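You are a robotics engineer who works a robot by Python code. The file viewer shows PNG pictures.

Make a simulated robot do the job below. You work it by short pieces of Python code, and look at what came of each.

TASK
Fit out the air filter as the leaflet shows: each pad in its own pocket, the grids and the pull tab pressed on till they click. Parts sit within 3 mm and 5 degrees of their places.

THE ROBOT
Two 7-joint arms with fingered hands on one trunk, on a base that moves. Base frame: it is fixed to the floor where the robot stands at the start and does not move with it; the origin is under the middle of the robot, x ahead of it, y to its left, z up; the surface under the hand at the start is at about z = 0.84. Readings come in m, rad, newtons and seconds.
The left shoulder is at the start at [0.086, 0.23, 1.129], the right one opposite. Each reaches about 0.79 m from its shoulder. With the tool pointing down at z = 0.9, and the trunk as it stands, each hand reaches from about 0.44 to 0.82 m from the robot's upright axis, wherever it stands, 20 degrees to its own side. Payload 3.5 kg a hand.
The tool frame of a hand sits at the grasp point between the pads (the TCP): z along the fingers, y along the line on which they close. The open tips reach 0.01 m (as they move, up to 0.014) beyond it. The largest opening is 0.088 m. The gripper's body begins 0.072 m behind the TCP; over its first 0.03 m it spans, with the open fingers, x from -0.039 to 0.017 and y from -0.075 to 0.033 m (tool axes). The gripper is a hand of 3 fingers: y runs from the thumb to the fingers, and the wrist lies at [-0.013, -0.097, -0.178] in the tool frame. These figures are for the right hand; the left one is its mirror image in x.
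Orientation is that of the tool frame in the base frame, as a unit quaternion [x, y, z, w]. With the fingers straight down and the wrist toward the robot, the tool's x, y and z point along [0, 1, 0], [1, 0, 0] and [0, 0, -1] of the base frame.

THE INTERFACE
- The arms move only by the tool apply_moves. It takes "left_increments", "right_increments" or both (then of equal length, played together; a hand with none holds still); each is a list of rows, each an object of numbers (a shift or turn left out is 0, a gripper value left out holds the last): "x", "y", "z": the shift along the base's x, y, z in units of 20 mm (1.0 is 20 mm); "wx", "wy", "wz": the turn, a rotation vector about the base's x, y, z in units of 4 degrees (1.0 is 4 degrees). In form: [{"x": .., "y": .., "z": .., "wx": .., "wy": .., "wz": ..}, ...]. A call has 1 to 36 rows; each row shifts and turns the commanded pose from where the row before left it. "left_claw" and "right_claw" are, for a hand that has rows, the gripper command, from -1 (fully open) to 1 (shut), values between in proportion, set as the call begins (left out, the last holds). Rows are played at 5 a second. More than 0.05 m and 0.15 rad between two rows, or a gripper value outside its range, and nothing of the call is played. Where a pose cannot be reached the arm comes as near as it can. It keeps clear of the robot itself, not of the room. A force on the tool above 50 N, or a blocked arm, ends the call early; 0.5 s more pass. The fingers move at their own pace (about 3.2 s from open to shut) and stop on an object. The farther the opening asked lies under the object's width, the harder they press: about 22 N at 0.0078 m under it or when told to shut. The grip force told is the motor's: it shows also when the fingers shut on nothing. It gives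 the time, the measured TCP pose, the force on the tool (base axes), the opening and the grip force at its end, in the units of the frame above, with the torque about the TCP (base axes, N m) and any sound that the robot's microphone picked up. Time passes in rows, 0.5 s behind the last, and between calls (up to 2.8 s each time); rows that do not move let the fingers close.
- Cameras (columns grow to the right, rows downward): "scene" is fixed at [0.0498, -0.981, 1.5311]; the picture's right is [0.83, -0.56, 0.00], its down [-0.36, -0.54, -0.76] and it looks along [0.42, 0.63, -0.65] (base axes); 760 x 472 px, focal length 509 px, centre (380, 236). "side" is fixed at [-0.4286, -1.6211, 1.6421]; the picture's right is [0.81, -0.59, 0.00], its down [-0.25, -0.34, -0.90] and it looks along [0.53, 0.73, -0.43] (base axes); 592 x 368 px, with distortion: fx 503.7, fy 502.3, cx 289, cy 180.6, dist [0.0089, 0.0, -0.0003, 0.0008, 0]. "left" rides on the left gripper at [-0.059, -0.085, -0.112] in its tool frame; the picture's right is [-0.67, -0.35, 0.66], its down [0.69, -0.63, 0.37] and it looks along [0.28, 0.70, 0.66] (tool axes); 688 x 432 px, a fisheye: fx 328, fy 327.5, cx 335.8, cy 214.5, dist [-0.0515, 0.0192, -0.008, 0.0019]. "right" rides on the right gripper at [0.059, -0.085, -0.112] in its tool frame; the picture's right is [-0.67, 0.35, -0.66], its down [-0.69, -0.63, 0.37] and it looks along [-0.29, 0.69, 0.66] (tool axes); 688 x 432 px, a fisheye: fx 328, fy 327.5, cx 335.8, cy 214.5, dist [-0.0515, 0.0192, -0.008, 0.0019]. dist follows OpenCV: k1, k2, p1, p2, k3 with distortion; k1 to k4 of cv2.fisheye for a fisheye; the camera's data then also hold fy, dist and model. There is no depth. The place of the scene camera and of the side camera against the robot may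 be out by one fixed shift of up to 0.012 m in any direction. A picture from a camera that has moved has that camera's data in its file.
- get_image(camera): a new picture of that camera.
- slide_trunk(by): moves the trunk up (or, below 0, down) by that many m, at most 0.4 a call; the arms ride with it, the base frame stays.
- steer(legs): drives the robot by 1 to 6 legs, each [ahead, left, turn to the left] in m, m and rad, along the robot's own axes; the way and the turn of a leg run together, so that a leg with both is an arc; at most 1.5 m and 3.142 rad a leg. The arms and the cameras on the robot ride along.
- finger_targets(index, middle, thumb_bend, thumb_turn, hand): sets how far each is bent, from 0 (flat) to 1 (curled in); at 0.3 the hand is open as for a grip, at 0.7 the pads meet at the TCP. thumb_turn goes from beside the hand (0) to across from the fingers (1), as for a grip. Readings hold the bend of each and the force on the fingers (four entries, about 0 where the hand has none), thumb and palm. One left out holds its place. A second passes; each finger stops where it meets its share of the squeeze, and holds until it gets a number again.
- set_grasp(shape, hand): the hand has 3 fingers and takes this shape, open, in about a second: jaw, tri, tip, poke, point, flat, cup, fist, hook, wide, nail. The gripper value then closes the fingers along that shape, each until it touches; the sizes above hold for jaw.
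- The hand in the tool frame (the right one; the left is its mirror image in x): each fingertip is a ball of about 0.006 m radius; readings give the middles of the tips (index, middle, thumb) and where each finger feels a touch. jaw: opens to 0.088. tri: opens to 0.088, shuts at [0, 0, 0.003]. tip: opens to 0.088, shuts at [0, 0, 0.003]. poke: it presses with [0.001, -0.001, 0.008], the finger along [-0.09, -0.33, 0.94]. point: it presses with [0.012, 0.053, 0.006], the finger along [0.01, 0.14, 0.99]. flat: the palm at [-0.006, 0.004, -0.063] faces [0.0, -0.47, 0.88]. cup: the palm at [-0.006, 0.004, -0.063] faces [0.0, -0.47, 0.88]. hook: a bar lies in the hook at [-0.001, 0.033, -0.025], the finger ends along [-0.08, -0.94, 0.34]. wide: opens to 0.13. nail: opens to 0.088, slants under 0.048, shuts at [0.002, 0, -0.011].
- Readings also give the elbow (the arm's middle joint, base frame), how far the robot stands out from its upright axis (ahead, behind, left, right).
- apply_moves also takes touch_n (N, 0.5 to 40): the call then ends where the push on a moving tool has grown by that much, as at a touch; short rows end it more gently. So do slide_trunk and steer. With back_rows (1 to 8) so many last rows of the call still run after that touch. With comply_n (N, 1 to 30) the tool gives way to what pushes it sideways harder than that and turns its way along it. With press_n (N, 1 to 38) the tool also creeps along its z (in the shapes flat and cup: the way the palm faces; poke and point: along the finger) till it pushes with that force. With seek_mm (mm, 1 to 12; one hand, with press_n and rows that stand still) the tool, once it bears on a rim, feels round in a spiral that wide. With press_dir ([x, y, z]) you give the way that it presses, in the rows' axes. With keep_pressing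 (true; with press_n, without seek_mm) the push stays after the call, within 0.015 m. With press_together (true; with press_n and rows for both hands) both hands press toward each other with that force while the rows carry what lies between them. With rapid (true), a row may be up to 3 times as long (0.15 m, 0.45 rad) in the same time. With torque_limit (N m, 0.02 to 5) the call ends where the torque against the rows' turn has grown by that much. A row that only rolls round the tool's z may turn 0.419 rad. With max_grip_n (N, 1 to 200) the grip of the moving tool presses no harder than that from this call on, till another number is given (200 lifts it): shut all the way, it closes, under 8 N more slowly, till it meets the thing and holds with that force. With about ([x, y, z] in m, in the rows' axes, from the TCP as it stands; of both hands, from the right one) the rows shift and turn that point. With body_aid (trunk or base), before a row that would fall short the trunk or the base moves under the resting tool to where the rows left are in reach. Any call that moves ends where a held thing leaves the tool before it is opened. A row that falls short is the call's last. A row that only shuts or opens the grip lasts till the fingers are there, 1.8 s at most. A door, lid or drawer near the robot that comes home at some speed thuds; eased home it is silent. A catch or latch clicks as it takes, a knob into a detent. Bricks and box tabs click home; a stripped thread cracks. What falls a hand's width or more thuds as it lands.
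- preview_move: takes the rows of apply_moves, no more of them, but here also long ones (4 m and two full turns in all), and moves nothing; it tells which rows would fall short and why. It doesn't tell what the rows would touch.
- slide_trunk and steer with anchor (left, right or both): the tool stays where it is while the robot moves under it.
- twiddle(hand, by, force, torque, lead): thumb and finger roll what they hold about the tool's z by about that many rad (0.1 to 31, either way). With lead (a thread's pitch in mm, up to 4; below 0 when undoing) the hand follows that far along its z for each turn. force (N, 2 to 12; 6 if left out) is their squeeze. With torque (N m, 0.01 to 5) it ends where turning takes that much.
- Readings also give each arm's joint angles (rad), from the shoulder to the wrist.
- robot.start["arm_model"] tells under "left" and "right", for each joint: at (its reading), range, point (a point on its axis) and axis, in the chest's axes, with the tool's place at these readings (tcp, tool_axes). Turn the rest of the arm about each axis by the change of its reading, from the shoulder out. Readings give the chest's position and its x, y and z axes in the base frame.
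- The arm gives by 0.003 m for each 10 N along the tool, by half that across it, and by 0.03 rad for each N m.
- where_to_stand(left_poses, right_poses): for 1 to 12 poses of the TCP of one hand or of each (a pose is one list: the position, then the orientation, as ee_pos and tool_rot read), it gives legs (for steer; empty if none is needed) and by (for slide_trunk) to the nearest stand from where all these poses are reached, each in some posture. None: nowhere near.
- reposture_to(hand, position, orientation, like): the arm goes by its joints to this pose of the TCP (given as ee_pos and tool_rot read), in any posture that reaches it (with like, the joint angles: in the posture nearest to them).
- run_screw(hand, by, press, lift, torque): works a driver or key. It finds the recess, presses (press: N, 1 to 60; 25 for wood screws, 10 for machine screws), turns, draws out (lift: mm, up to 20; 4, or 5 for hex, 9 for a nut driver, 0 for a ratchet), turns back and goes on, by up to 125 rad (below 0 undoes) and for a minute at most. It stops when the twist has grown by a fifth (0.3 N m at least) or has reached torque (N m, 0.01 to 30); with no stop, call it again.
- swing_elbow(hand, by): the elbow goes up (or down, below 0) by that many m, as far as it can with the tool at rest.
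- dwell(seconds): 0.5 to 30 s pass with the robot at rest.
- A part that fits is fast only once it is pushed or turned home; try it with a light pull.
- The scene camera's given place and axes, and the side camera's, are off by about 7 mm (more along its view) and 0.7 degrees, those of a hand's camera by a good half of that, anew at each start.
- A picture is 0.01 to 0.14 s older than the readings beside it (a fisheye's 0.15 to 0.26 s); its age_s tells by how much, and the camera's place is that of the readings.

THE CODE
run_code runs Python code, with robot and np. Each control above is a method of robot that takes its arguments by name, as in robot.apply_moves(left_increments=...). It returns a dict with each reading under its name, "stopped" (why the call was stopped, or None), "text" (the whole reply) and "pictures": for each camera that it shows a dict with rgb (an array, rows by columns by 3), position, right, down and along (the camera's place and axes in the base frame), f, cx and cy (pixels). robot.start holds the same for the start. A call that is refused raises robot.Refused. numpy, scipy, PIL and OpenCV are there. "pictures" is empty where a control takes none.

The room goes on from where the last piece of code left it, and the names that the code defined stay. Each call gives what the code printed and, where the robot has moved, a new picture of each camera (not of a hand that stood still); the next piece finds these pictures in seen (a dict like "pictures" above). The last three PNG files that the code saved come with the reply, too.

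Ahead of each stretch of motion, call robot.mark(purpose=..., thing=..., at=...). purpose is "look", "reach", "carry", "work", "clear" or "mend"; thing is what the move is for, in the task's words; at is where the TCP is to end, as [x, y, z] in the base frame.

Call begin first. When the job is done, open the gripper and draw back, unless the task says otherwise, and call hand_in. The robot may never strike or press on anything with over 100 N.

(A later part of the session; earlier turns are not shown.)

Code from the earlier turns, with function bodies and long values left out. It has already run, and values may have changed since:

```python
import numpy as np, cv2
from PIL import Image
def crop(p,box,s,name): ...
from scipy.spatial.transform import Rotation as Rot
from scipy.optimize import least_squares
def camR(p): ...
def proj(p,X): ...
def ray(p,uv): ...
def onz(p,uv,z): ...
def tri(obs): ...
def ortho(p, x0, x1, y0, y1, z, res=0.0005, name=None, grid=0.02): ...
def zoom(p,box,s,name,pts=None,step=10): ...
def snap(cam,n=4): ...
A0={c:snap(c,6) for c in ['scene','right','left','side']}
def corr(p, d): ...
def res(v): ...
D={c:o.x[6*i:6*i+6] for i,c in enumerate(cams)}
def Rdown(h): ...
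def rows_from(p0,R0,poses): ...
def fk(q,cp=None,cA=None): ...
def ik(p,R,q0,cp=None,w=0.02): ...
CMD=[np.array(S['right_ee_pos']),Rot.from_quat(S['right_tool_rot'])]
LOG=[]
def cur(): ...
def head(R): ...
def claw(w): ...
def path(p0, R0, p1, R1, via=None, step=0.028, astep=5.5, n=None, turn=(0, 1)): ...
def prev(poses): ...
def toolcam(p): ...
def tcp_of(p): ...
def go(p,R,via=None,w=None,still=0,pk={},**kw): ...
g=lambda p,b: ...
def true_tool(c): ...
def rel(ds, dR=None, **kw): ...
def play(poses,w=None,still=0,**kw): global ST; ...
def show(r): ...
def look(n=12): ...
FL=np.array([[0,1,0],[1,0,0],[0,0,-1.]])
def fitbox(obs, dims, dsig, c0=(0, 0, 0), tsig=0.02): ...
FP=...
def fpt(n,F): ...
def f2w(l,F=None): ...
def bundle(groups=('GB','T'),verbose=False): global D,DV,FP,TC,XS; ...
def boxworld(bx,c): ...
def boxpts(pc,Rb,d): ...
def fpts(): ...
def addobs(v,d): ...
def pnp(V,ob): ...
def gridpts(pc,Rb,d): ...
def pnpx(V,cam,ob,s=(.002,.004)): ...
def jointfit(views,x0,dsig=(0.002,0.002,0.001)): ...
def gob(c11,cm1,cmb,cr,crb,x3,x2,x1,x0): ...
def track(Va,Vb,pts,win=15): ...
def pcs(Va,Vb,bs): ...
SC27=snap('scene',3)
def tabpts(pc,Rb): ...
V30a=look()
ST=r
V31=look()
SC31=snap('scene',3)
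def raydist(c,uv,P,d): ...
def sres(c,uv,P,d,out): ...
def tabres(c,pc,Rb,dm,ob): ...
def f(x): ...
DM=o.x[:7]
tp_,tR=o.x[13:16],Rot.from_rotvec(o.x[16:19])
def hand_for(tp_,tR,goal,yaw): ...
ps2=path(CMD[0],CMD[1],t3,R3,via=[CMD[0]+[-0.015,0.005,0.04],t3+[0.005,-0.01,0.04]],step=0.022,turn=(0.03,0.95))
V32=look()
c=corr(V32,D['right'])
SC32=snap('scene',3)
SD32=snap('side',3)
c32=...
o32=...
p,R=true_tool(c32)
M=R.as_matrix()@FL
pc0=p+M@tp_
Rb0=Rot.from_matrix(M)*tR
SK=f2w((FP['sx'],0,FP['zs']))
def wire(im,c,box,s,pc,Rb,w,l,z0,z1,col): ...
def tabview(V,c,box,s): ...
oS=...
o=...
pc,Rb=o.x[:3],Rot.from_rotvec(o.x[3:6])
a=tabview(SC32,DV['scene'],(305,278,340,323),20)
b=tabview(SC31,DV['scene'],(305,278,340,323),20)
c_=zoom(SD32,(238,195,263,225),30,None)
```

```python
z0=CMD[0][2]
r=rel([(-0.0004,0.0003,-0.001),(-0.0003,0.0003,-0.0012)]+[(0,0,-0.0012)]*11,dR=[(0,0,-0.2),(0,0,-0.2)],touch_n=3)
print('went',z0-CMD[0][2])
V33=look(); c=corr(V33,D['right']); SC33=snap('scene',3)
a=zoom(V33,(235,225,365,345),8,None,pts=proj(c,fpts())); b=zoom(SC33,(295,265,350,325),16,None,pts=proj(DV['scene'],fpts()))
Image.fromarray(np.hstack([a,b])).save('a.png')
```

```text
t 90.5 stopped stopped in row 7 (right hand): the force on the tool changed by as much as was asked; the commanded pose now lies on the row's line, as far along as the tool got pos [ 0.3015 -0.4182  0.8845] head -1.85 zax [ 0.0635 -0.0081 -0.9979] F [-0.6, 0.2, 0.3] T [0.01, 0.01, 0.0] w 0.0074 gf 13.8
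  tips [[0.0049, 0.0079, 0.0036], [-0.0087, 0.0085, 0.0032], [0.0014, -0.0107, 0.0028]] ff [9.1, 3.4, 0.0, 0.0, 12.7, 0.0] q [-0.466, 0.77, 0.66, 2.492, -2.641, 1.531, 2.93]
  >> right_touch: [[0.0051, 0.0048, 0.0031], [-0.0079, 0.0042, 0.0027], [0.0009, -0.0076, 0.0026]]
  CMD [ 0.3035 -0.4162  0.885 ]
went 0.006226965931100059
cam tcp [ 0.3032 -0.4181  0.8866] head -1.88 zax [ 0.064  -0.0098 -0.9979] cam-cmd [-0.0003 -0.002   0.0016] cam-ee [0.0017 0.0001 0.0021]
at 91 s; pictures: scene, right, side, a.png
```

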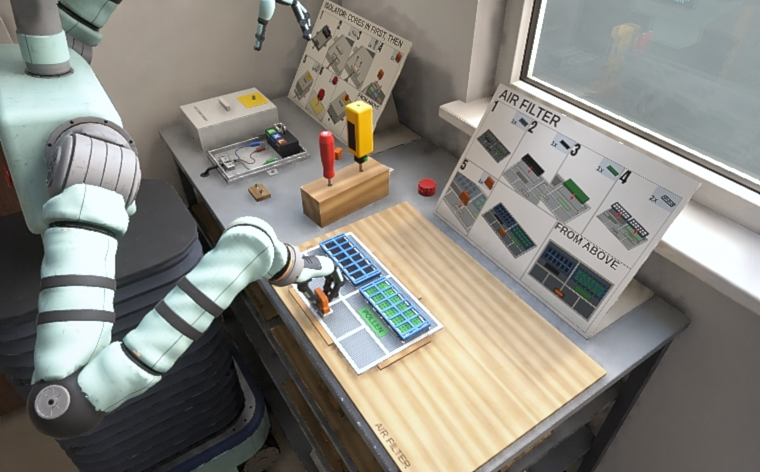

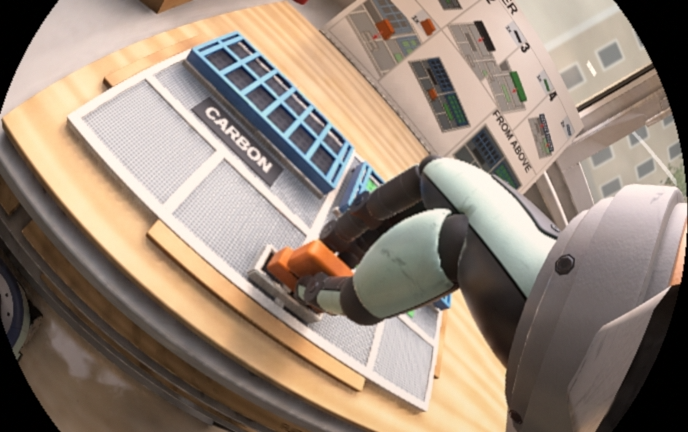

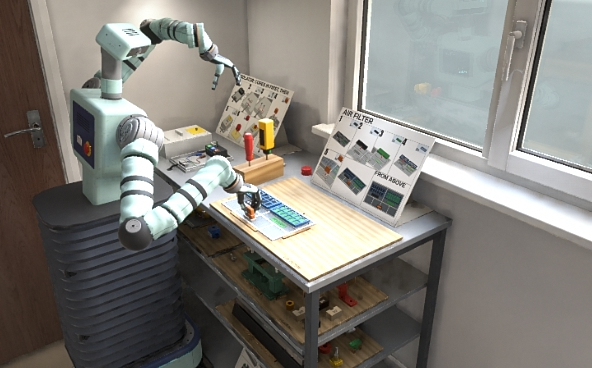

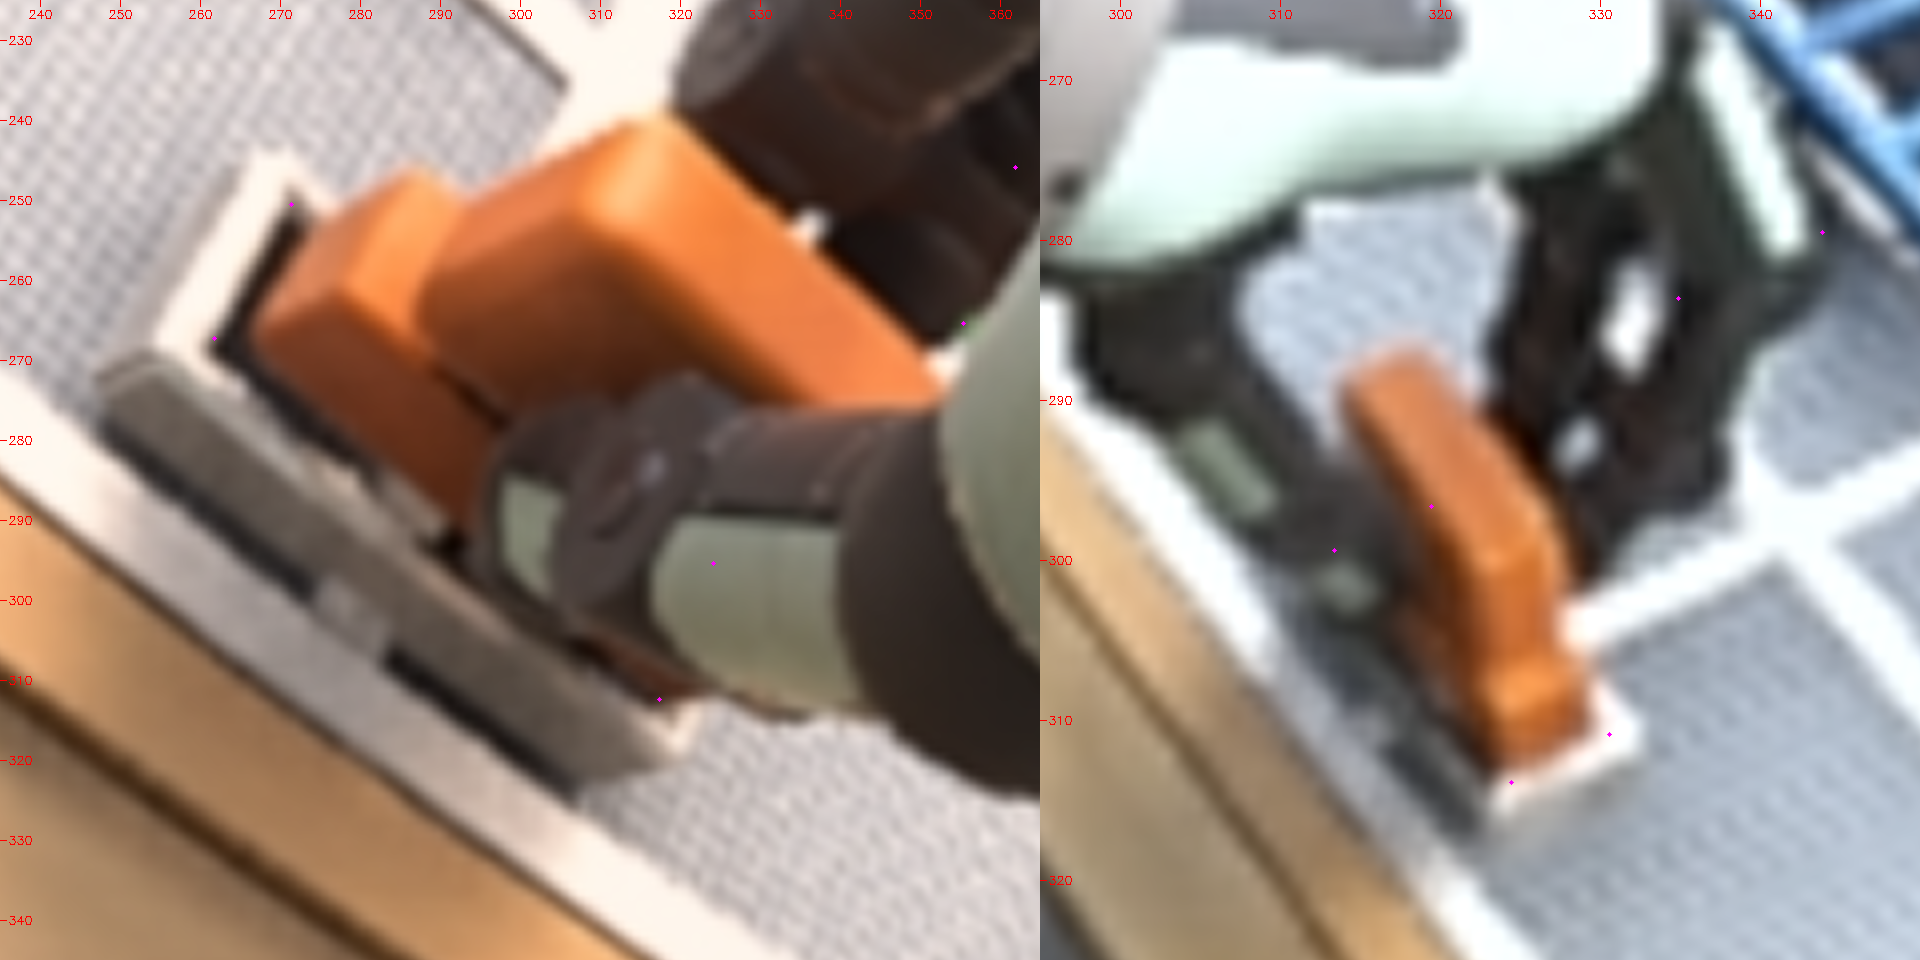

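```python
z0=CMD[0][2]
r=rel([(-0.0004,0.0013,0.0002),(0,0,-0.0002)]+[(0,0,-0.001)]*8,touch_n=3)
print('went',z0-CMD[0][2])
V34=look(); c=corr(V34,D['right']); SC34=snap('scene',3)
a=zoom(V34,(235,225,365,345),8,None,pts=proj(c,fpts())); b=zoom(SC34,(295,265,350,325),16,None,pts=proj(DV['scene'],fpts()))
Image.fromarray(np.hstack([a,b])).save('c.png')
```

```text
t 92.0 stopped stopped in row 5 (right hand): the force on the tool changed by as much as was asked; the commanded pose now lies on the row's line, as far along as the tool got pos [ 0.3007 -0.4168  0.8865] head -1.85 zax [ 0.0635 -0.0081 -0.9979] F [-0.4, 1.5, 0.9] T [-0.01, 0.0, 0.0] w 0.0083 gf 14.5
  tips [[0.0032, 0.0073, 0.003], [-0.0078, 0.0081, 0.0022], [0.0014, -0.0107, 0.0028]] ff [8.9, 3.2, 0.1, 0.0, 12.4, 0.0] q [-0.468, 0.766, 0.656, 2.498, -2.646, 1.532, 2.932]
  >> right_touch: [[0.0041, 0.0036, 0.0026], [-0.008, 0.0039, 0.0015], [-0.0001, -0.0075, 0.0022]]
  CMD [ 0.3031 -0.415   0.8852]
went -0.00018592719380017275
cam tcp [ 0.3031 -0.4175  0.8866] head -1.96 zax [ 0.0644 -0.0098 -0.9979] cam-cmd [ 0.0001 -0.0025  0.0014] cam-ee [ 0.0024 -0.0007  0.0001]
at 92 s; pictures: scene, side, c.png
```

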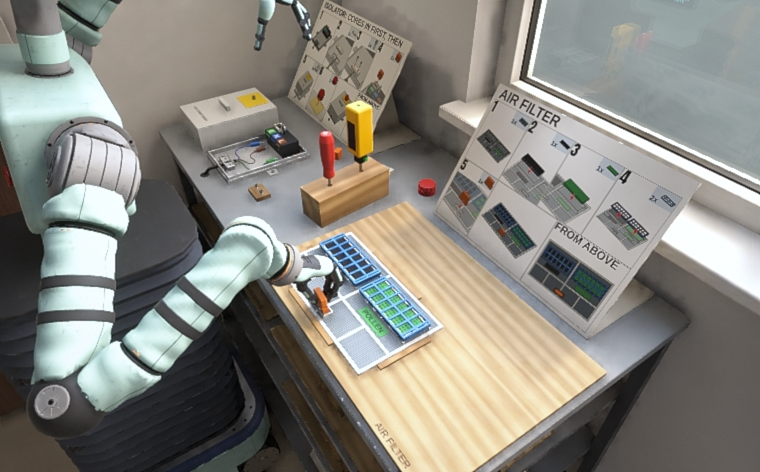

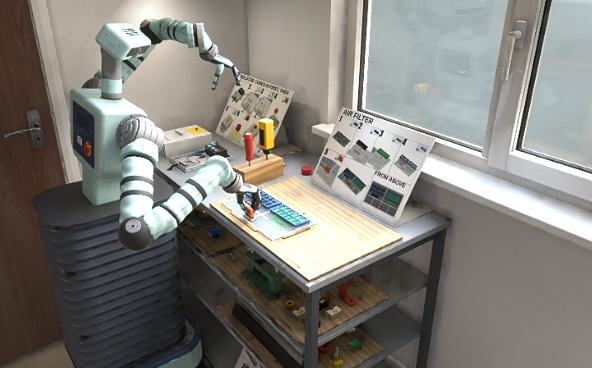

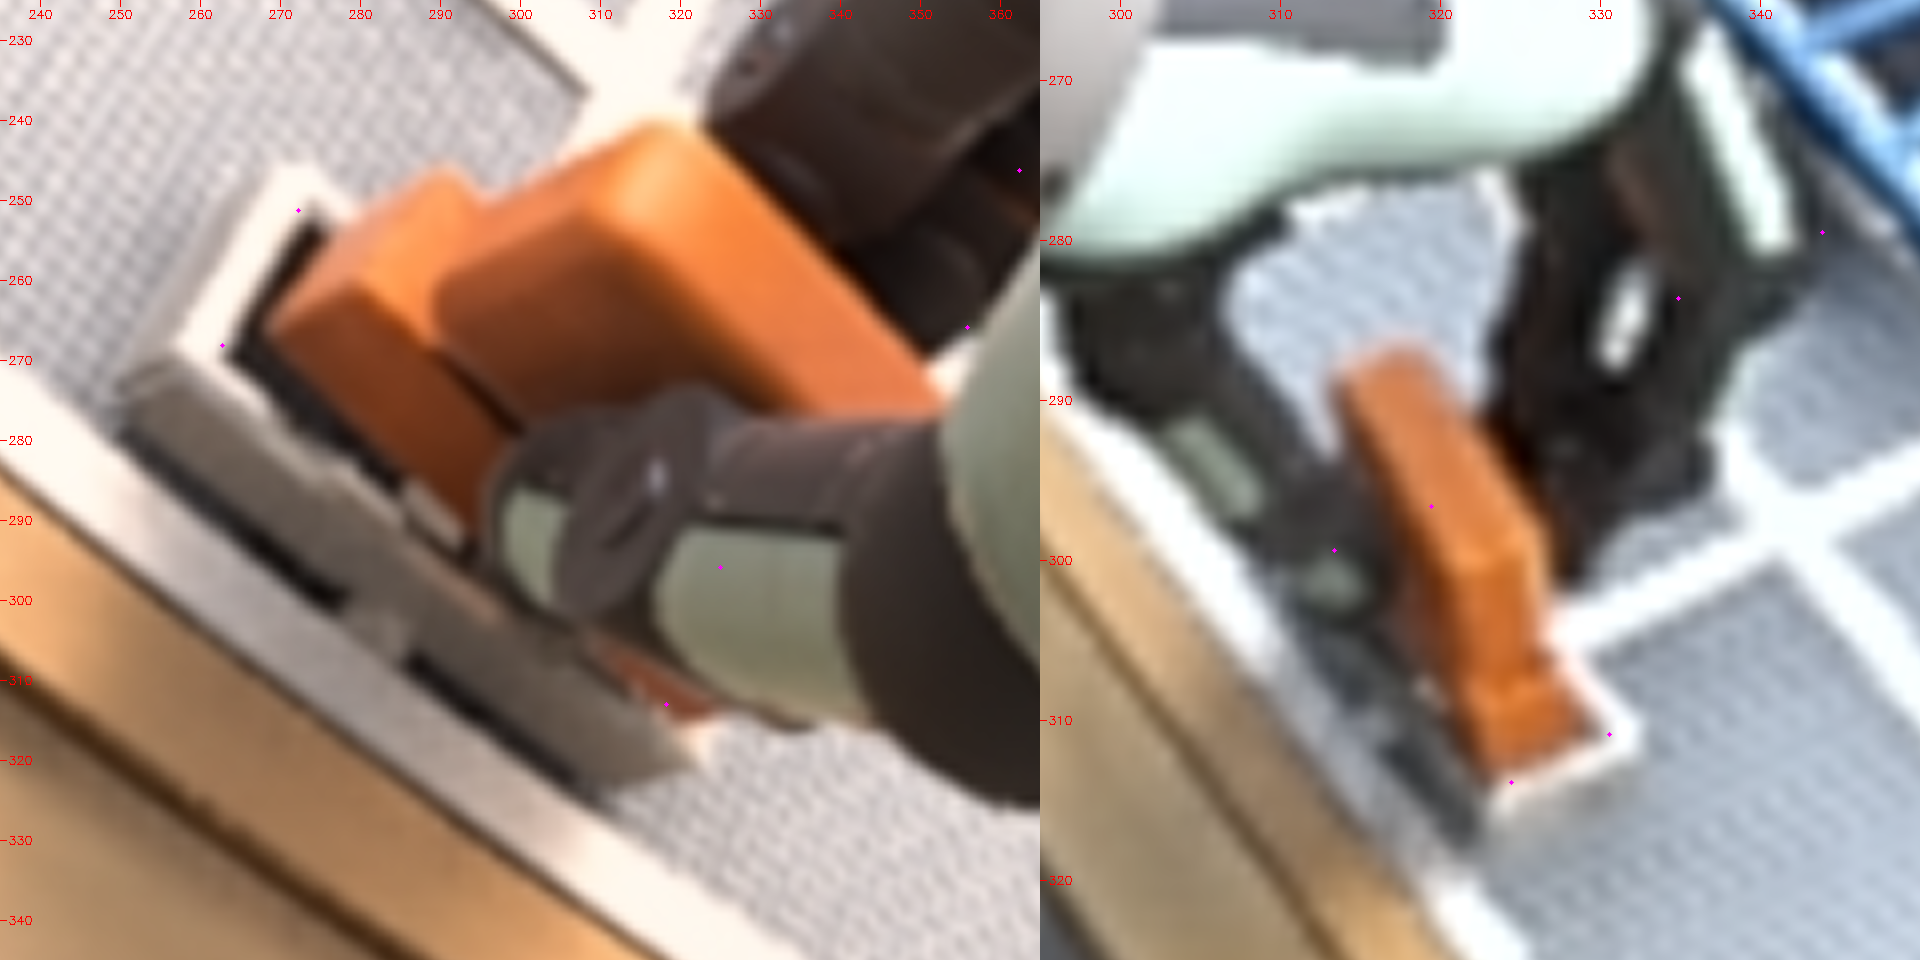

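```python
cS=dict(DV['scene']); cS['cx']=cS['cx']-0.38; cS['cy']=cS['cy']-0.29   # scene camera, in the frame's own coordinates
base32=dict(F2=(68.8,121.8),F3=(421,412.3),L2=(190.7,114),L3=(268,192.5),L4=(281,175.5))
def relcam(V):
    # pose of view V from features tracked on the frame since V32
    X=[f2w((x,y,0.8583)) for x,y in [(-0.079,0.144),(-0.079,0.075),(-0.025,0.075),(-0.025,0.144),(-0.079,-0.075),(-0.079,-0.144),(-0.025,-0.144),(-0.008,0.1),(-0.008,0.075),(-0.008,0.05),(-0.085,0.15),(-0.085,-0.15)]]+[SK+[-0.009,0.023,-0.002]]
    X=np.array(X); u0=proj(c32,X); c=corr(V,D['right'])
    a=cv2.cvtColor(V32['rgb'],cv2.COLOR_RGB2GRAY).astype(np.float32); b=cv2.cvtColor(V['rgb'],cv2.COLOR_RGB2GRAY).astype(np.float32)
    a=cv2.GaussianBlur(a,(0,0),1); b=cv2.GaussianBlur(b,(0,0),1); U=[]
    for p0_,p1_ in zip(u0,proj(c,X)):
        T=cv2.getRectSubPix(a,(21,21),tuple(map(float,p0_))); W=cv2.getRectSubPix(b,(37,37),tuple(map(float,p1_)))
        m=cv2.matchTemplate(W,T,cv2.TM_CCOEFF_NORMED); j,i=np.unravel_index(m[1:-1,1:-1].argmax(),(15,15)); i+=1; j+=1
        sp=lambda l,c_,r_:0.5*(l-r_)/(l-2*c_+r_)
        U.append(p1_+[i-8+sp(*m[j,i-1:i+2]),j-8+sp(*m[j-1:j+2,i])])
    return pnp(V,{tuple(x):u for x,u in zip(X,U)})
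DM2=DM*1.015
def tabfit(c,oh,oS):
    global pc,Rb
    o=least_squares(lambda x:np.r_[tabres(c,x[:3],Rot.from_rotvec(x[3:6]),DM2,oh)/0.5,tabres(cS,x[:3],Rot.from_rotvec(x[3:6]),DM2,oS)/0.4,x[3:6]/0.1],np.r_[SK,0,0,0],x_scale=0.001)
    pc,Rb=o.x[:3],Rot.from_rotvec(o.x[3:6]); print('tab - socket',pc-SK,'rot',np.degrees(o.x[3:6])); print(np.round(o.fun,1))
c33=relcam(V33)
tabfit(c33,[((-1,1,0),(266,267.5)),((1,1,0),(275.3,252.5)),((1,1,1),(287,245.8)),((-1,1,1),(278.6,262)),((-1,-1,0),(320,312.5)),(('v',1,1),(296,249)),(('v',1,1),(312,240))]+[(('top',1),u) for u in [(323.75,243),(335,253.3),(350,268.3)]],
 [((-1,-1,0),(324.3,313.3)),((1,-1,0),(329.7,310.5)),(('top',1),(321.9,290)),(('v',1,-1),(327.6,300)),(('v',1,-1),(327.8,304))])
c34=relcam(V34)
tabfit(c34,[((-1,1,0),(268,266)),((1,1,0),(278.3,251.3)),((1,1,1),(290.8,245.3)),((-1,1,1),(280,260.5)),((-1,-1,0),(319.5,315.3)),(('v',1,1),(298,249)),(('v',1,1),(313,241.5))]+[(('top',1),u) for u in [(325,243),(336,253.5),(345,263),(351,269.3)]],
 [((-1,-1,0),(323.2,313.7)),((1,-1,0),(328.6,311)),(('top',1),(321.3,290)),(('v',1,-1),(326.6,300)),(('v',1,-1),(326.8,304))])
Image.fromarray(np.hstack([tabview(V34,c34,(235,225,365,345),8),tabview(SC34,cS,(300,277,340,325),20)])).save('d.png')
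for l in LOG[-6:]: print(l['time'],l['right_bend'],l['right_finger forces'],l['right_fingertips'])
```

```text
pnp d [-0.0003 -0.0006  0.0006 -0.003   0.0022  0.003 ] res [ 0.6  0.3  0.1 -0.2  0.1  0.1 -0.2 -0.   0.2  0.   0.2  0.1  0.2  0.2 -0.  -0.1  0.   0.   0.   0.1 -0.3 -0.3 -0.3 -0.1 -0.4 -0.1]
 tool [ 0.3037 -0.4182  0.8863] head -2.15 [ 0.0644 -0.0102 -0.9979]
tab - socket [ 0.     -0.0012  0.0015] rot [ 0.0827 -1.3516 -1.1993]
[-0.   0.7 -0.1 -0.2  0.8 -0.1 -1.1 -0.4 -0.2  0.5 -0.4  0.6 -0.1  0.4 -0.8 -0.1 -0.2  0.5 -0.1  0.1  0.1 -0.6  0.  -0.2 -0.2]
pnp d [-0.001  -0.0004  0.0002 -0.0014  0.0014  0.0022] res [ 0.1 -0.1 -0.  -0.2 -0.5 -0.2  0.1  0.1  0.2  0.2  0.   0.1  0.  -0.2  0.1  0.1  0.1 -0.2  0.  -0.   0.2  0.3 -0.2  0.2 -0.1  0. ]
 tool [ 0.3032 -0.4168  0.886 ] head -2.12 [ 0.0652 -0.0097 -0.9978]
tab - socket [-0.0005 -0.0005  0.0015] rot [ 0.4356 -2.0629 -5.2767]
[ 0.   0.3  0.2  0.9 -0.4  0.   0.3 -0.4 -0.1 -0.6  0.1  0.1 -1.1  0.4  0.5  0.6 -0.6 -1.   0.6 -0.4 -0.2  0.4 -0.5  0.1 -0.4 -0.9]
80.1 [0.6, 0.61, 0.6, 1.0] [0.1, 0.1, 0.1, 0.0, 0.1, 0.1] [[0.005, 0.0167, 0.0031], [-0.0083, 0.0168, 0.0031], [-0.0001, -0.0164, 0.0023]]
81.5 [0.67, 0.67, 0.65, 1.0] [3.5, 1.5, 0.0, 0.0, 5.1, 0.0] [[0.005, 0.0091, 0.0025], [-0.0088, 0.0101, 0.0029], [0.0005, -0.0113, 0.0027]]
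82.2 [0.67, 0.67, 0.66, 1.0] [8.1, 3.7, 0.1, 0.0, 11.9, 0.1] [[0.0042, 0.0088, 0.0038], [-0.0088, 0.0101, 0.0029], [-0.0001, -0.0096, 0.0016]]
88.6 [0.68, 0.67, 0.66, 1.0] [8.0, 4.1, 0.0, 0.0, 12.2, 0.1] [[0.0063, 0.0081, 0.0035], [-0.0075, 0.0102, 0.0023], [-0.0001, -0.0096, 0.0016]]
90.5 [0.68, 0.68, 0.66, 1.0] [9.1, 3.4, 0.0, 0.0, 12.7, 0.0] [[0.0049, 0.0079, 0.0036], [-0.0087, 0.0085, 0.0032], [0.0014, -0.0107, 0.0028]]
92.0 [0.69, 0.69, 0.65, 1.0] [8.9, 3.2, 0.1, 0.0, 12.4, 0.0] [[0.0032, 0.0073, 0.003], [-0.0078, 0.0081, 0.0022], [0.0014, -0.0107, 0.0028]]
at 92 s; pictures: d.png
```

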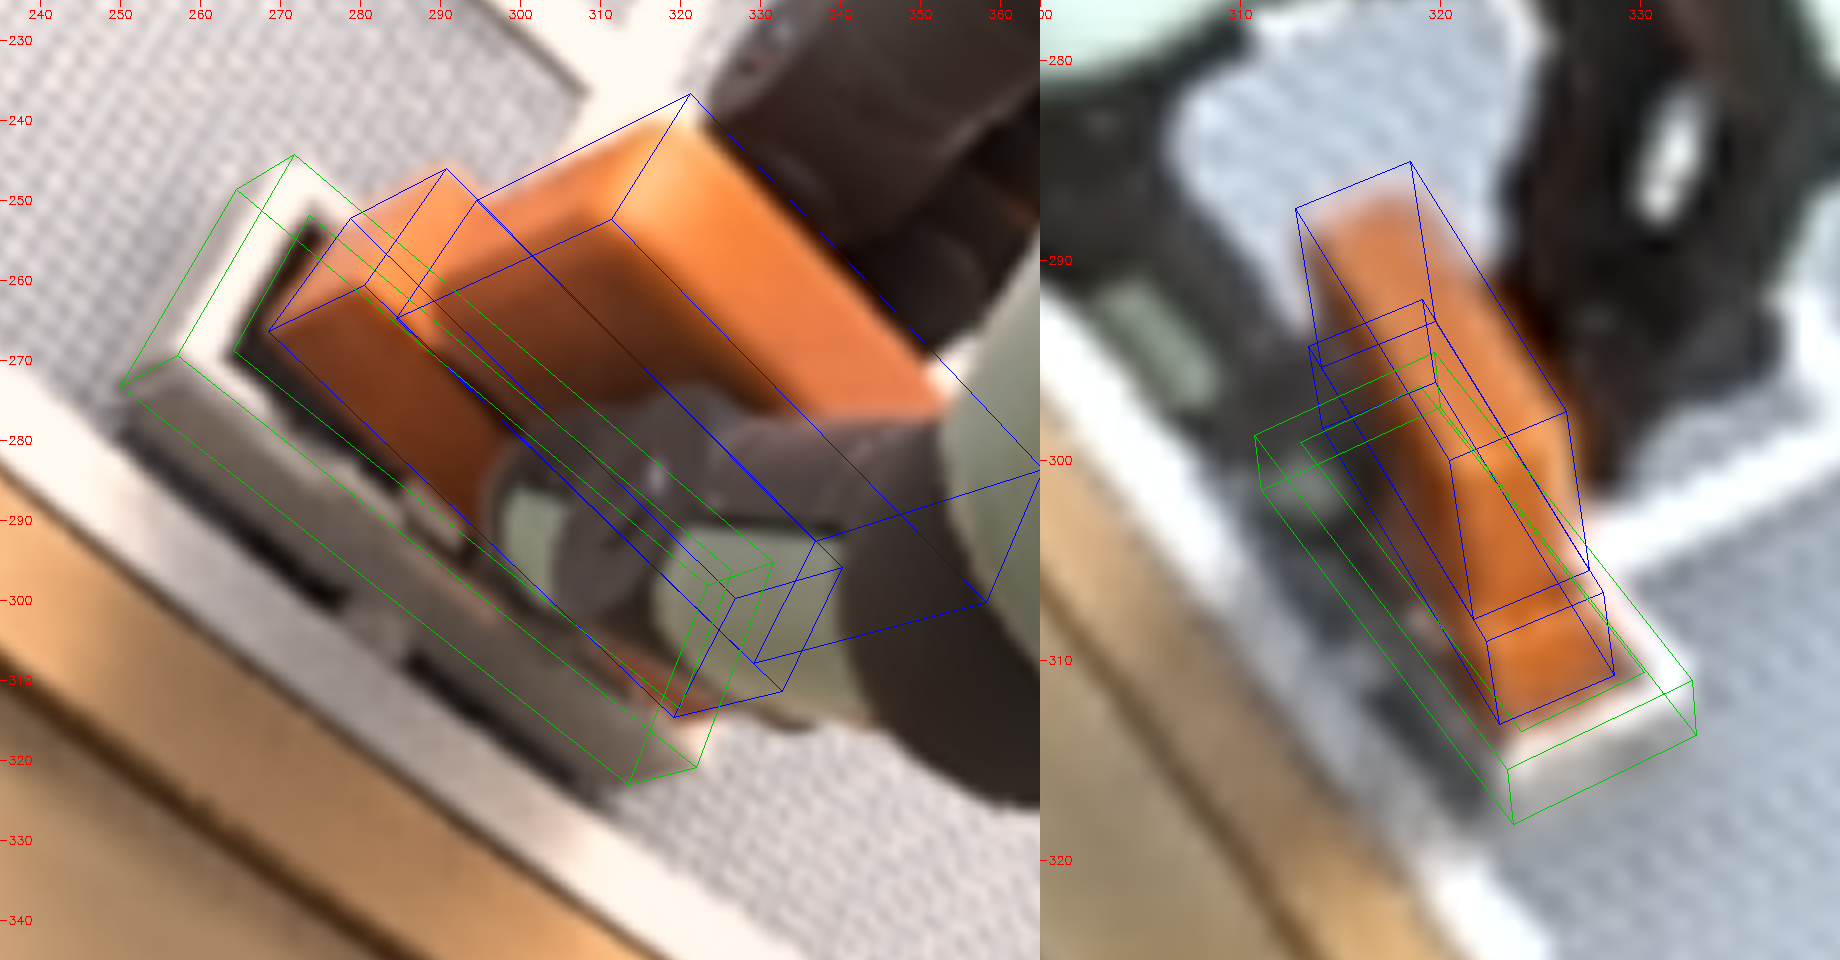

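```python
robot.mark(purpose='mend',thing='pull tab',at=[0.304,-0.4145,0.879])
r=rel([(0,0,0.0017),(0.0005,0.0003,0.0003),(0.0005,0.0003,0)],dR=[(0,0,0),(-0.2,0.8,2.5),(-0.1,0.8,2.5)],still=1)
V35=look(); SC35=snap('scene',3); c35=relcam(V35)
p34,R34=true_tool(c34); p35,R35=true_tool(c35); dR_=R35*R34.inv(); pc=p35+dR_.apply(pc-p34); Rb=dR_*Rb; print(pc-SK,np.degrees(Rb.as_rotvec()))
Image.fromarray(np.hstack([tabview(V35,c35,(235,225,365,345),8),tabview(SC35,cS,(300,277,340,325),20)])).save('a.png')
```

```text
t 93.0 stopped None pos [ 0.3005 -0.418   0.8889] head 3.01 zax [ 0.0384 -0.0089 -0.9992] F [-0.7, -0.4, -0.9] T [-0.02, 0.01, 0.02] w 0.0083 gf 14.0
  tips [[0.0058, 0.0078, 0.0025], [-0.0105, 0.0107, 0.0029], [-0.0015, -0.0109, 0.002]] ff [8.1, 4.6, 0.1, 0.0, 12.9, 0.0] q [-0.461, 0.808, 0.668, 2.466, -2.559, 1.534, 2.854]
  >> right_touch: [[0.0058, 0.0046, 0.0028], [-0.0109, 0.0058, 0.0031], [-0.001, -0.007, 0.0023]]
  CMD [ 0.3041 -0.4144  0.8872]
cam tcp [ 0.3045 -0.4151  0.8879] head 3.09 zax [ 0.0404 -0.0104 -0.9991] cam-cmd [ 0.0004 -0.0007  0.0007] cam-ee [ 0.004   0.0029 -0.001 ]
pnp d [ 0.0005 -0.     -0.0003 -0.0063  0.0022  0.0061] res [-0.7 -0.4 -0.1  0.3  0.   0.3  0.2  0.1  0.3 -0.4 -0.3 -0.2 -0.   0.6  0.1 -0.1 -0.   0.1  0.1  0.2  0.6  0.   0.3  0.3 -0.3 -0.4]
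 tool [ 0.3038 -0.4161  0.8883] head 2.57 [ 0.0394 -0.0098 -0.9992]
[-0.0003  0.      0.0039] [ 0.1956 -0.535  -0.5936]
at 93 s; pictures: scene, right, side, a.png
```

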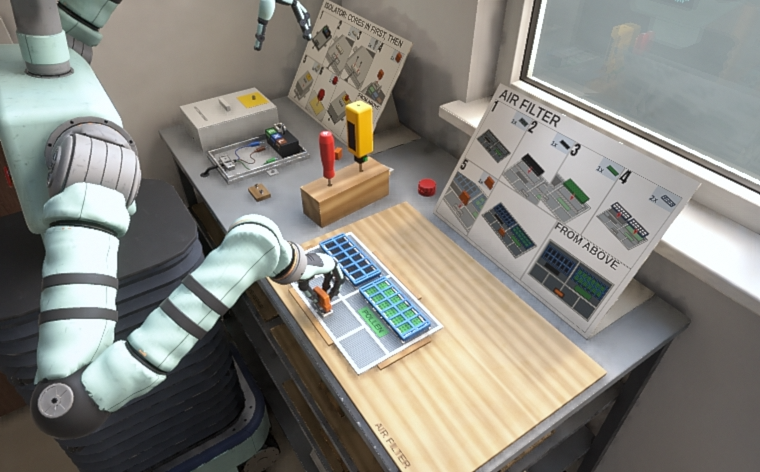

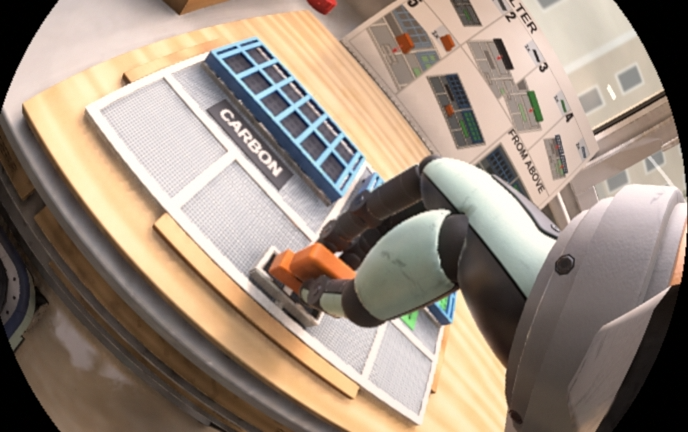

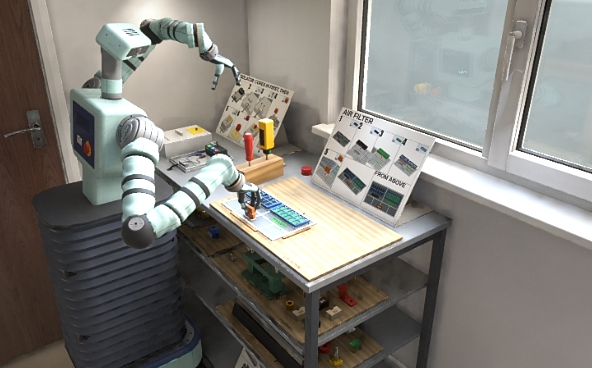

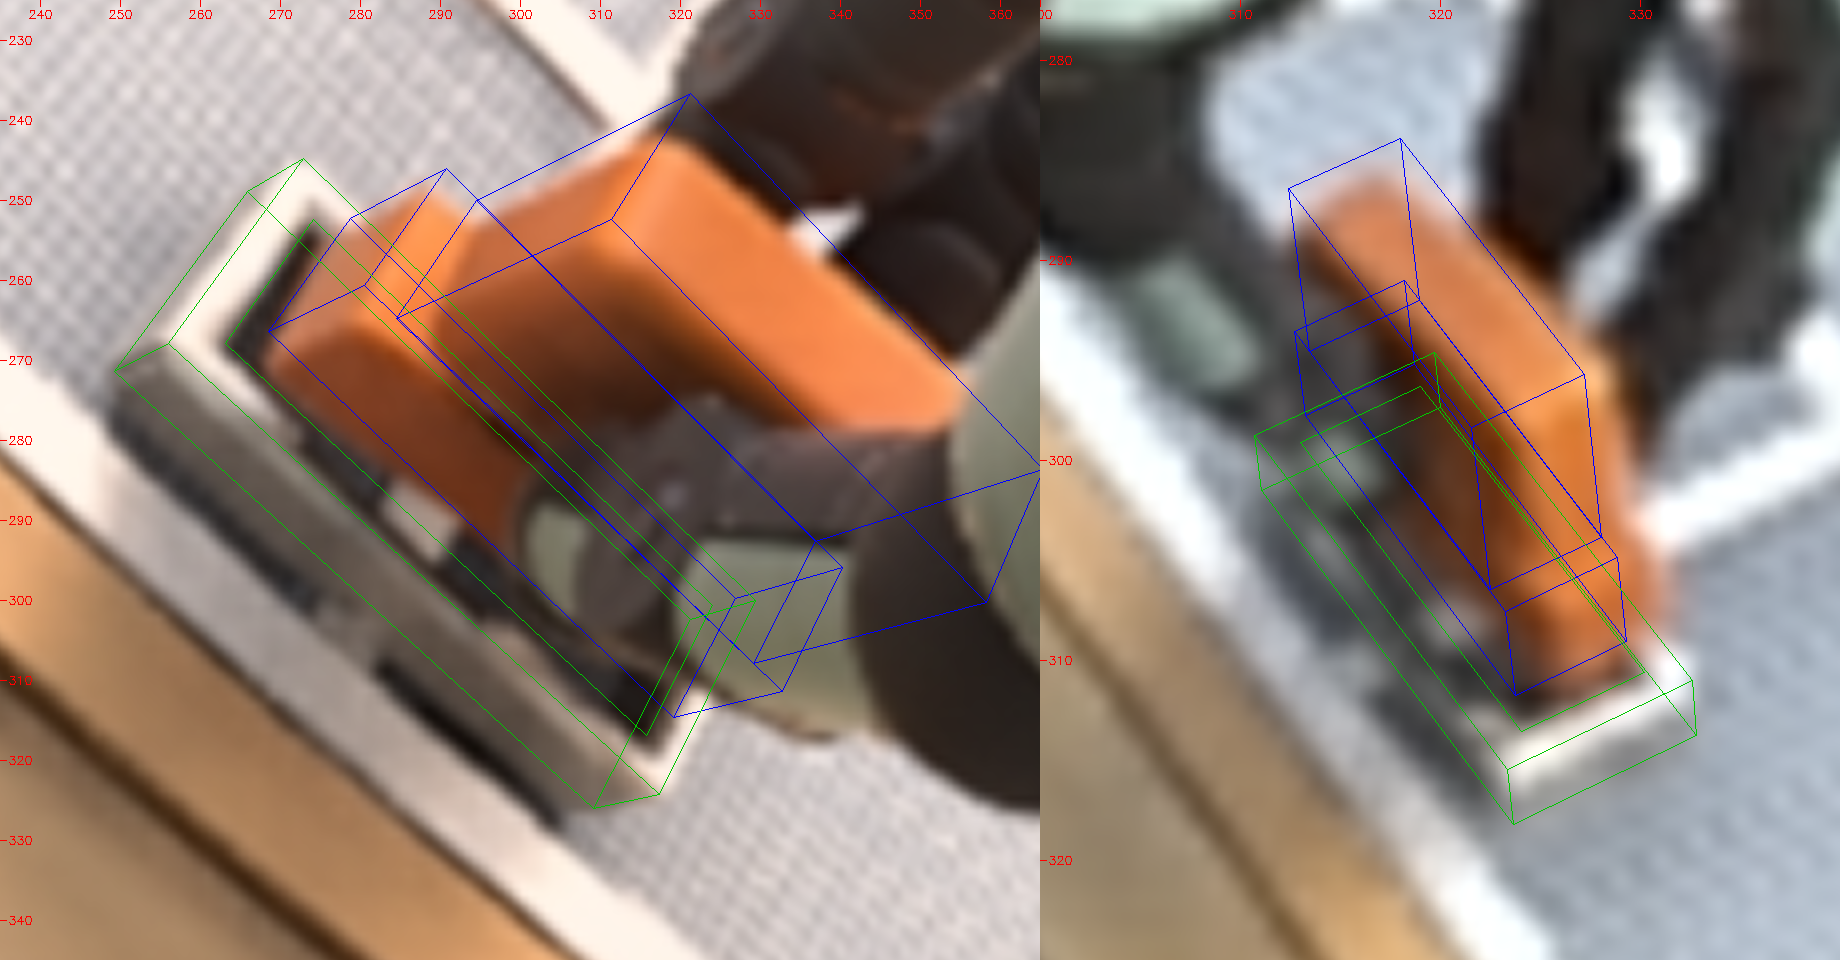

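```python
V35b=look(16); SC35=snap('scene',4)
def tabres(c,pc,Rb,dm,ob):
    w,l,h,w2,l2,Ht,rr=dm; r=[]; k=c['f']/np.linalg.norm(pc-c['position'])
    for s,uv in ob:
        if s[0]=='top': r.append((sres(c,uv,pc+Rb.apply([s[1]*(w2/2-rr),0,Ht-rr]),Rb.apply([0,1,0]),Rb.apply([s[1],0,1]))-rr)*k)
        elif s[0]=='bot': r.append(sres(c,uv,pc+Rb.apply([s[1]*w/2,0,0]),Rb.apply([0,1,0]),Rb.apply([s[1],0,-1]))*k)
        elif s[0]=='v': r.append((sres(c,uv,pc+Rb.apply([s[1]*(w2/2-rr),s[2]*(l2/2-rr),0]),Rb.apply([0,0,1]),Rb.apply([s[1],s[2],0]))-rr)*k)
        else: r+=list(proj(c,pc+Rb.apply([s[0]*w/2,s[1]*l/2,s[2]*h]))-uv)
    return np.array(r)
tabfit(c35,[((-1,1,0),(267.8,271)),((1,1,0),(277,255.3)),((1,1,1),(288,248.3)),((-1,1,1),(280.6,265)),(('bot',-1),(284,284)),(('bot',-1),(298,294.5)),(('v',1,1),(298,250.3)),(('v',1,1),(313,242.3))]+[(('top',1),u) for u in [(323.75,244.7),(335,253.8),(345,261.8),(355,270)]],
 [((-1,-1,0),(326.3,311.7)),((1,-1,0),(331.8,308.3)),(('top',1),(321,288.5)),(('top',1),(326,293.3)),(('v',1,-1),(329.3,298)),(('v',1,-1),(329.9,302))])
Image.fromarray(np.hstack([tabview(V35b,c35,(235,225,365,345),8),tabview(SC35,cS,(300,277,340,325),20)])).save('e.png')
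print(ST['right_bend'])
Image.fromarray(np.vstack([np.hstack([zoom(V,(250,170,450,340),3,None) for V in Vs]) for Vs in ((V30a,V31,V32),(V33,V34,V35b))])).save('f.png')
```

```text
cam tcp [ 0.3045 -0.4151  0.8879] head 3.09 zax [ 0.0404 -0.0104 -0.9991] cam-cmd [ 0.0004 -0.0007  0.0007] cam-ee [ 0.004   0.0029 -0.001 ]
tab - socket [ 0.001  -0.0013  0.0025] rot [-1.2494  0.2899  6.5351]
[ 0.8  0.6 -1.1 -0.2  0.4  0.3 -1.3  0.4  1.1  1.3  0.4  0.  -0.6 -0.1  0.5  0.7 -0.   0.5 -0.8  1.2 -1.1 -1.4  0.5  1.  -0.2  0.1  1.1]
[0.69, 0.67, 0.66, 1.0]
at 93 s; pictures: e.png, f.png
```

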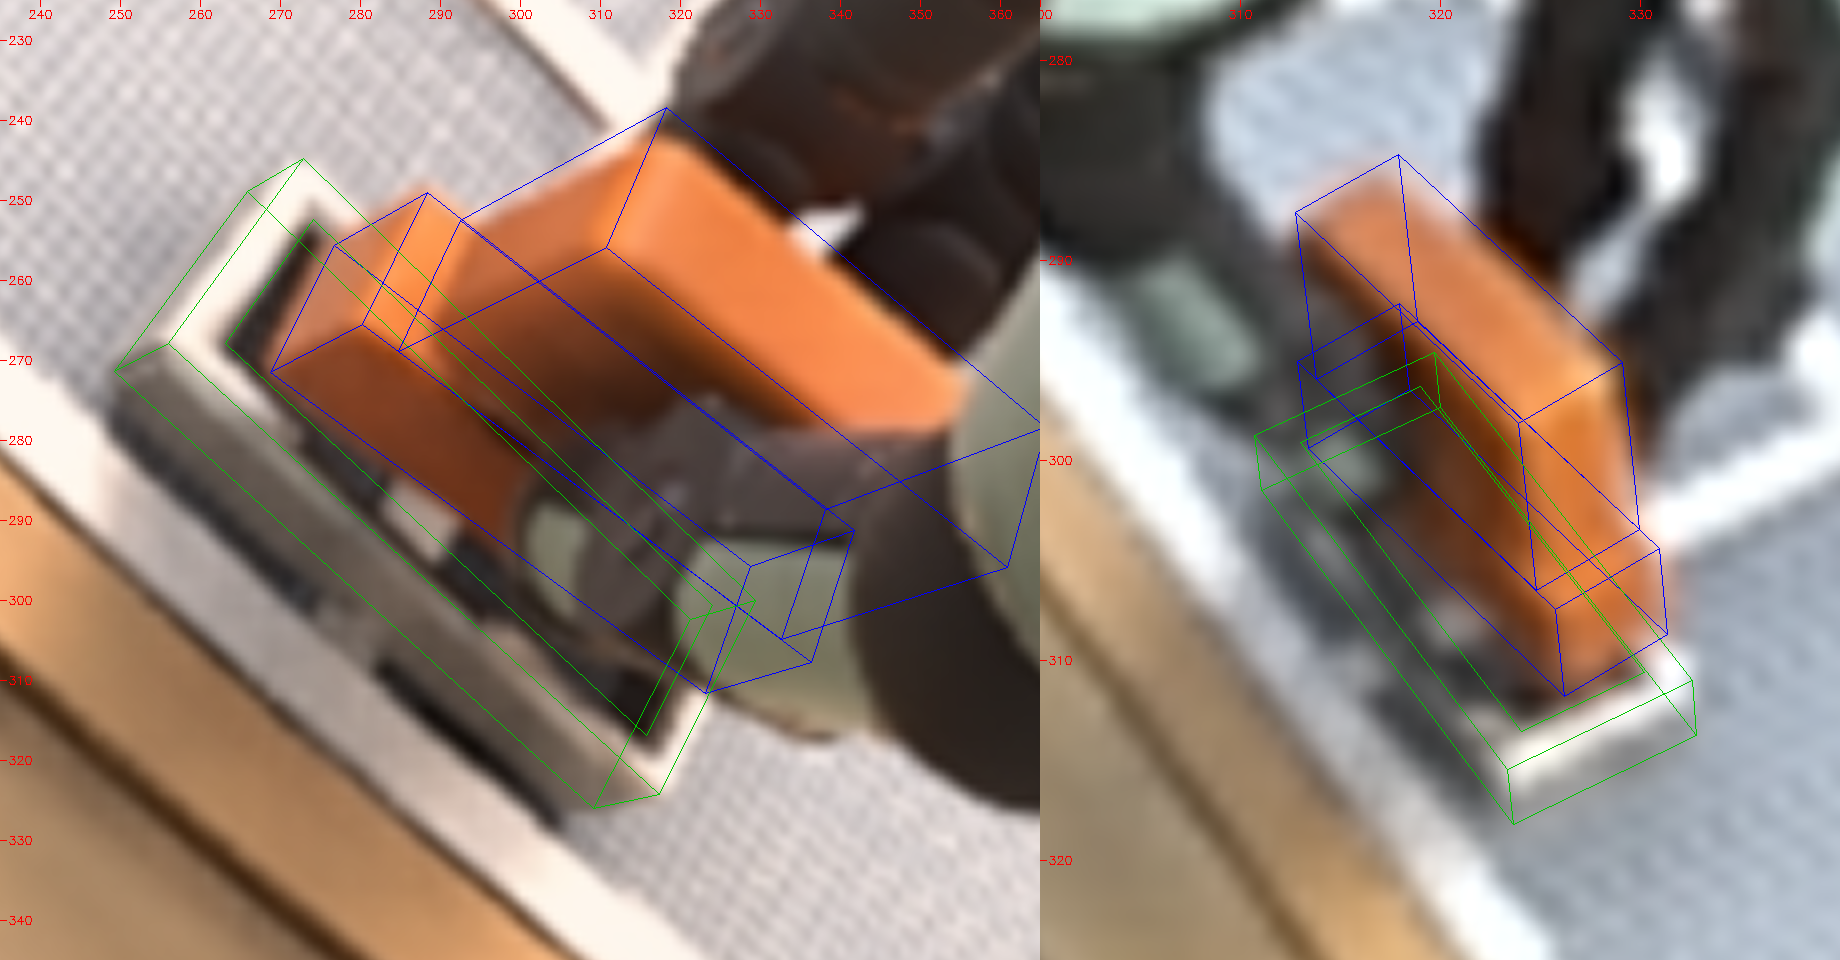

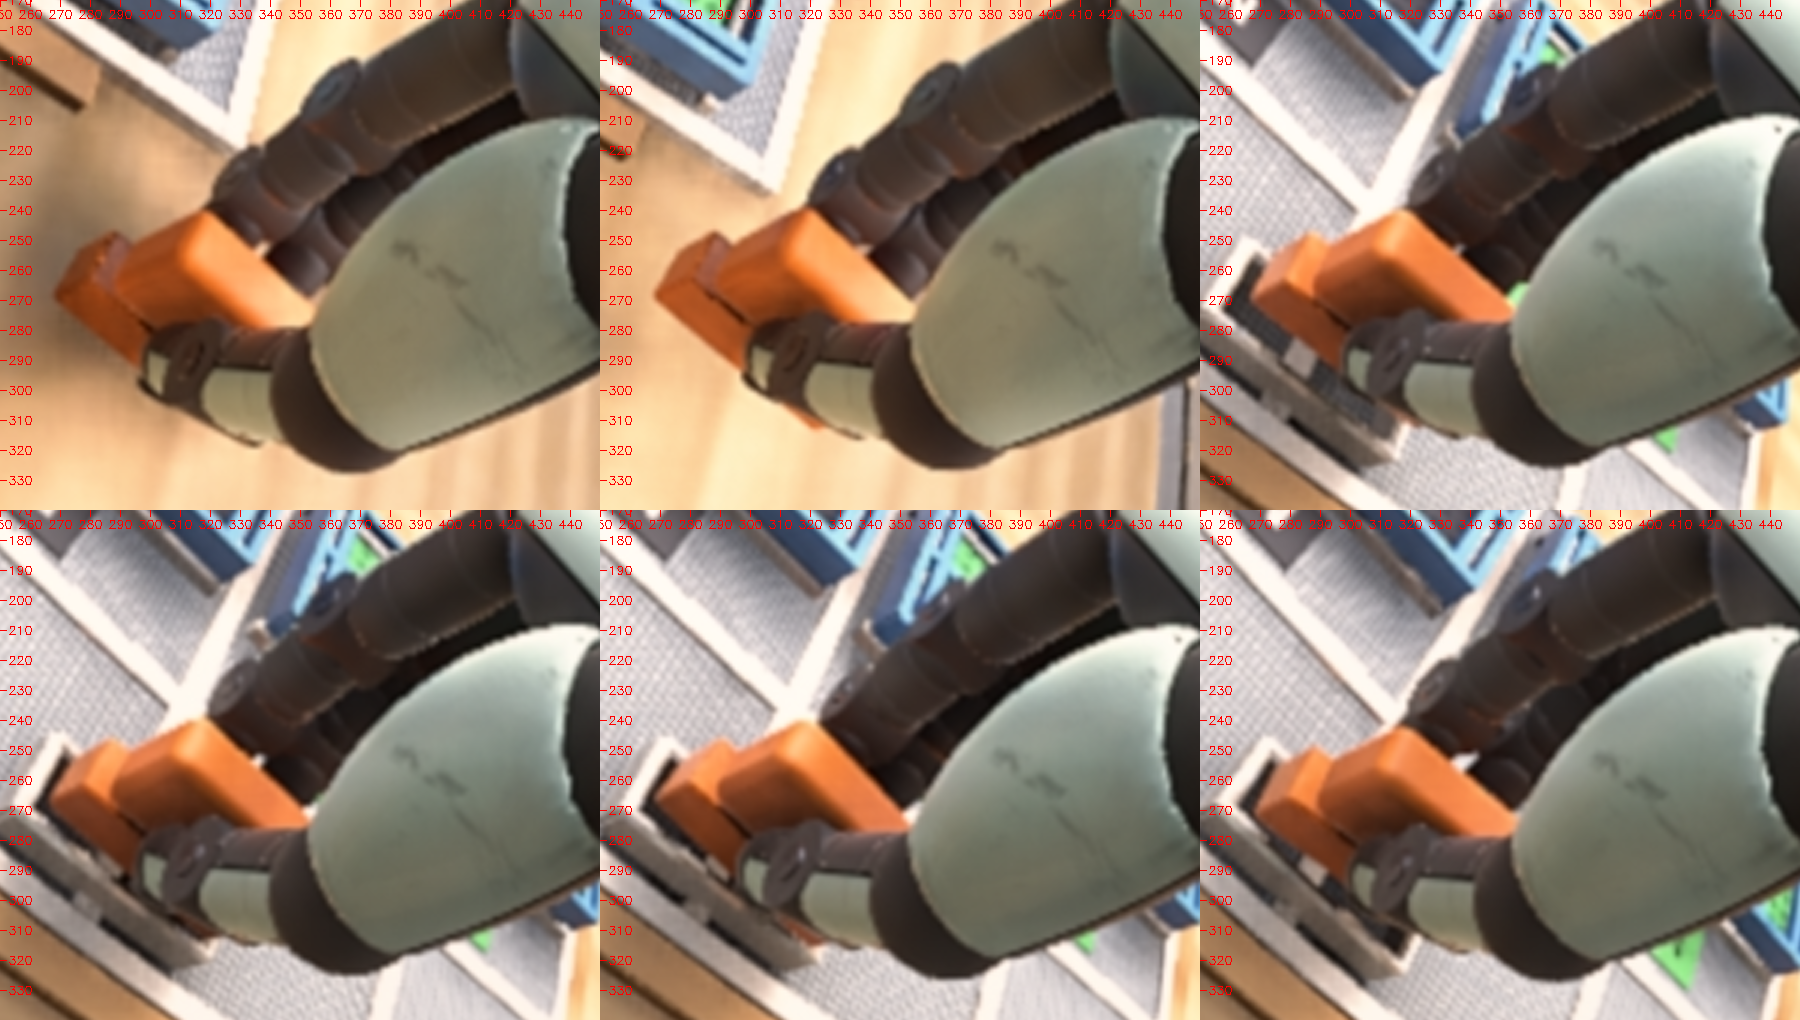

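```python
r=rel([(-0.0004,0.0005,0.0004),(-0.0004,0.0005,0)],dR=[(0.5,0,-3.2),(0.4,0,-3.2)],still=2)
V36=look(); SC36=snap('scene',3); c36=relcam(V36)
pa,Ra=true_tool(c35); pb,Rb_=true_tool(c36); dR_=Rb_*Ra.inv(); pc=pb+dR_.apply(pc-pa); Rb=dR_*Rb; print(pc-SK,np.degrees(Rb.as_rotvec()))
Image.fromarray(np.hstack([tabview(V36,c36,(235,225,365,345),8),tabview(SC36,cS,(300,277,340,325),20)])).save('a.png')
```

```text
t 94.2 stopped None pos [ 0.3019 -0.4149  0.8884] head -3.25 zax [ 0.0354  0.0032 -0.9994] F [0.3, 0.9, 0.2] T [0.01, 0.0, -0.05] w 0.0082 gf 14.2
  tips [[0.0058, 0.0078, 0.0025], [-0.0105, 0.0107, 0.0029], [-0.0015, -0.0109, 0.002]] ff [8.1, 3.9, 0.0, 0.0, 12.1, 0.1] q [-0.452, 0.794, 0.651, 2.501, -2.662, 1.583, 2.969]
  >> left_mean force: [0.21, 0.05, -0.24]
  >> right_mean force: [-0.01, -0.15, -0.06]
  >> right_touch: [[0.0065, 0.0049, 0.0029], [-0.0101, 0.0064, 0.0032], [-0.0008, -0.0081, 0.0022]]
  CMD [ 0.3033 -0.4134  0.8876]
cam tcp [ 0.3024 -0.4153  0.8876] head -3.28 zax [ 0.0374  0.0025 -0.9993] cam-cmd [-0.0008 -0.0019 -0.    ] cam-ee [ 0.0005 -0.0004 -0.0008]
pnp d [-0.0002 -0.0018 -0.     -0.0017  0.0029  0.    ] res [ 0.7  0.1 -0.3 -0.7  0.1  0.4 -0.1 -0.2 -0.5 -0.3  0.4  0.1  0.3  0.  -0.2  0.1 -0.   0.1  0.1 -0.1 -0.3  0.1  0.   0.1  0.2  0.4]
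 tool [ 0.3035 -0.4145  0.8884] head -3.40 [ 0.0382 -0.     -0.9993]
[0.0004 0.0006 0.0026] [-0.4393  0.3513  0.5939]
at 94 s; pictures: scene, right, side, a.png
```

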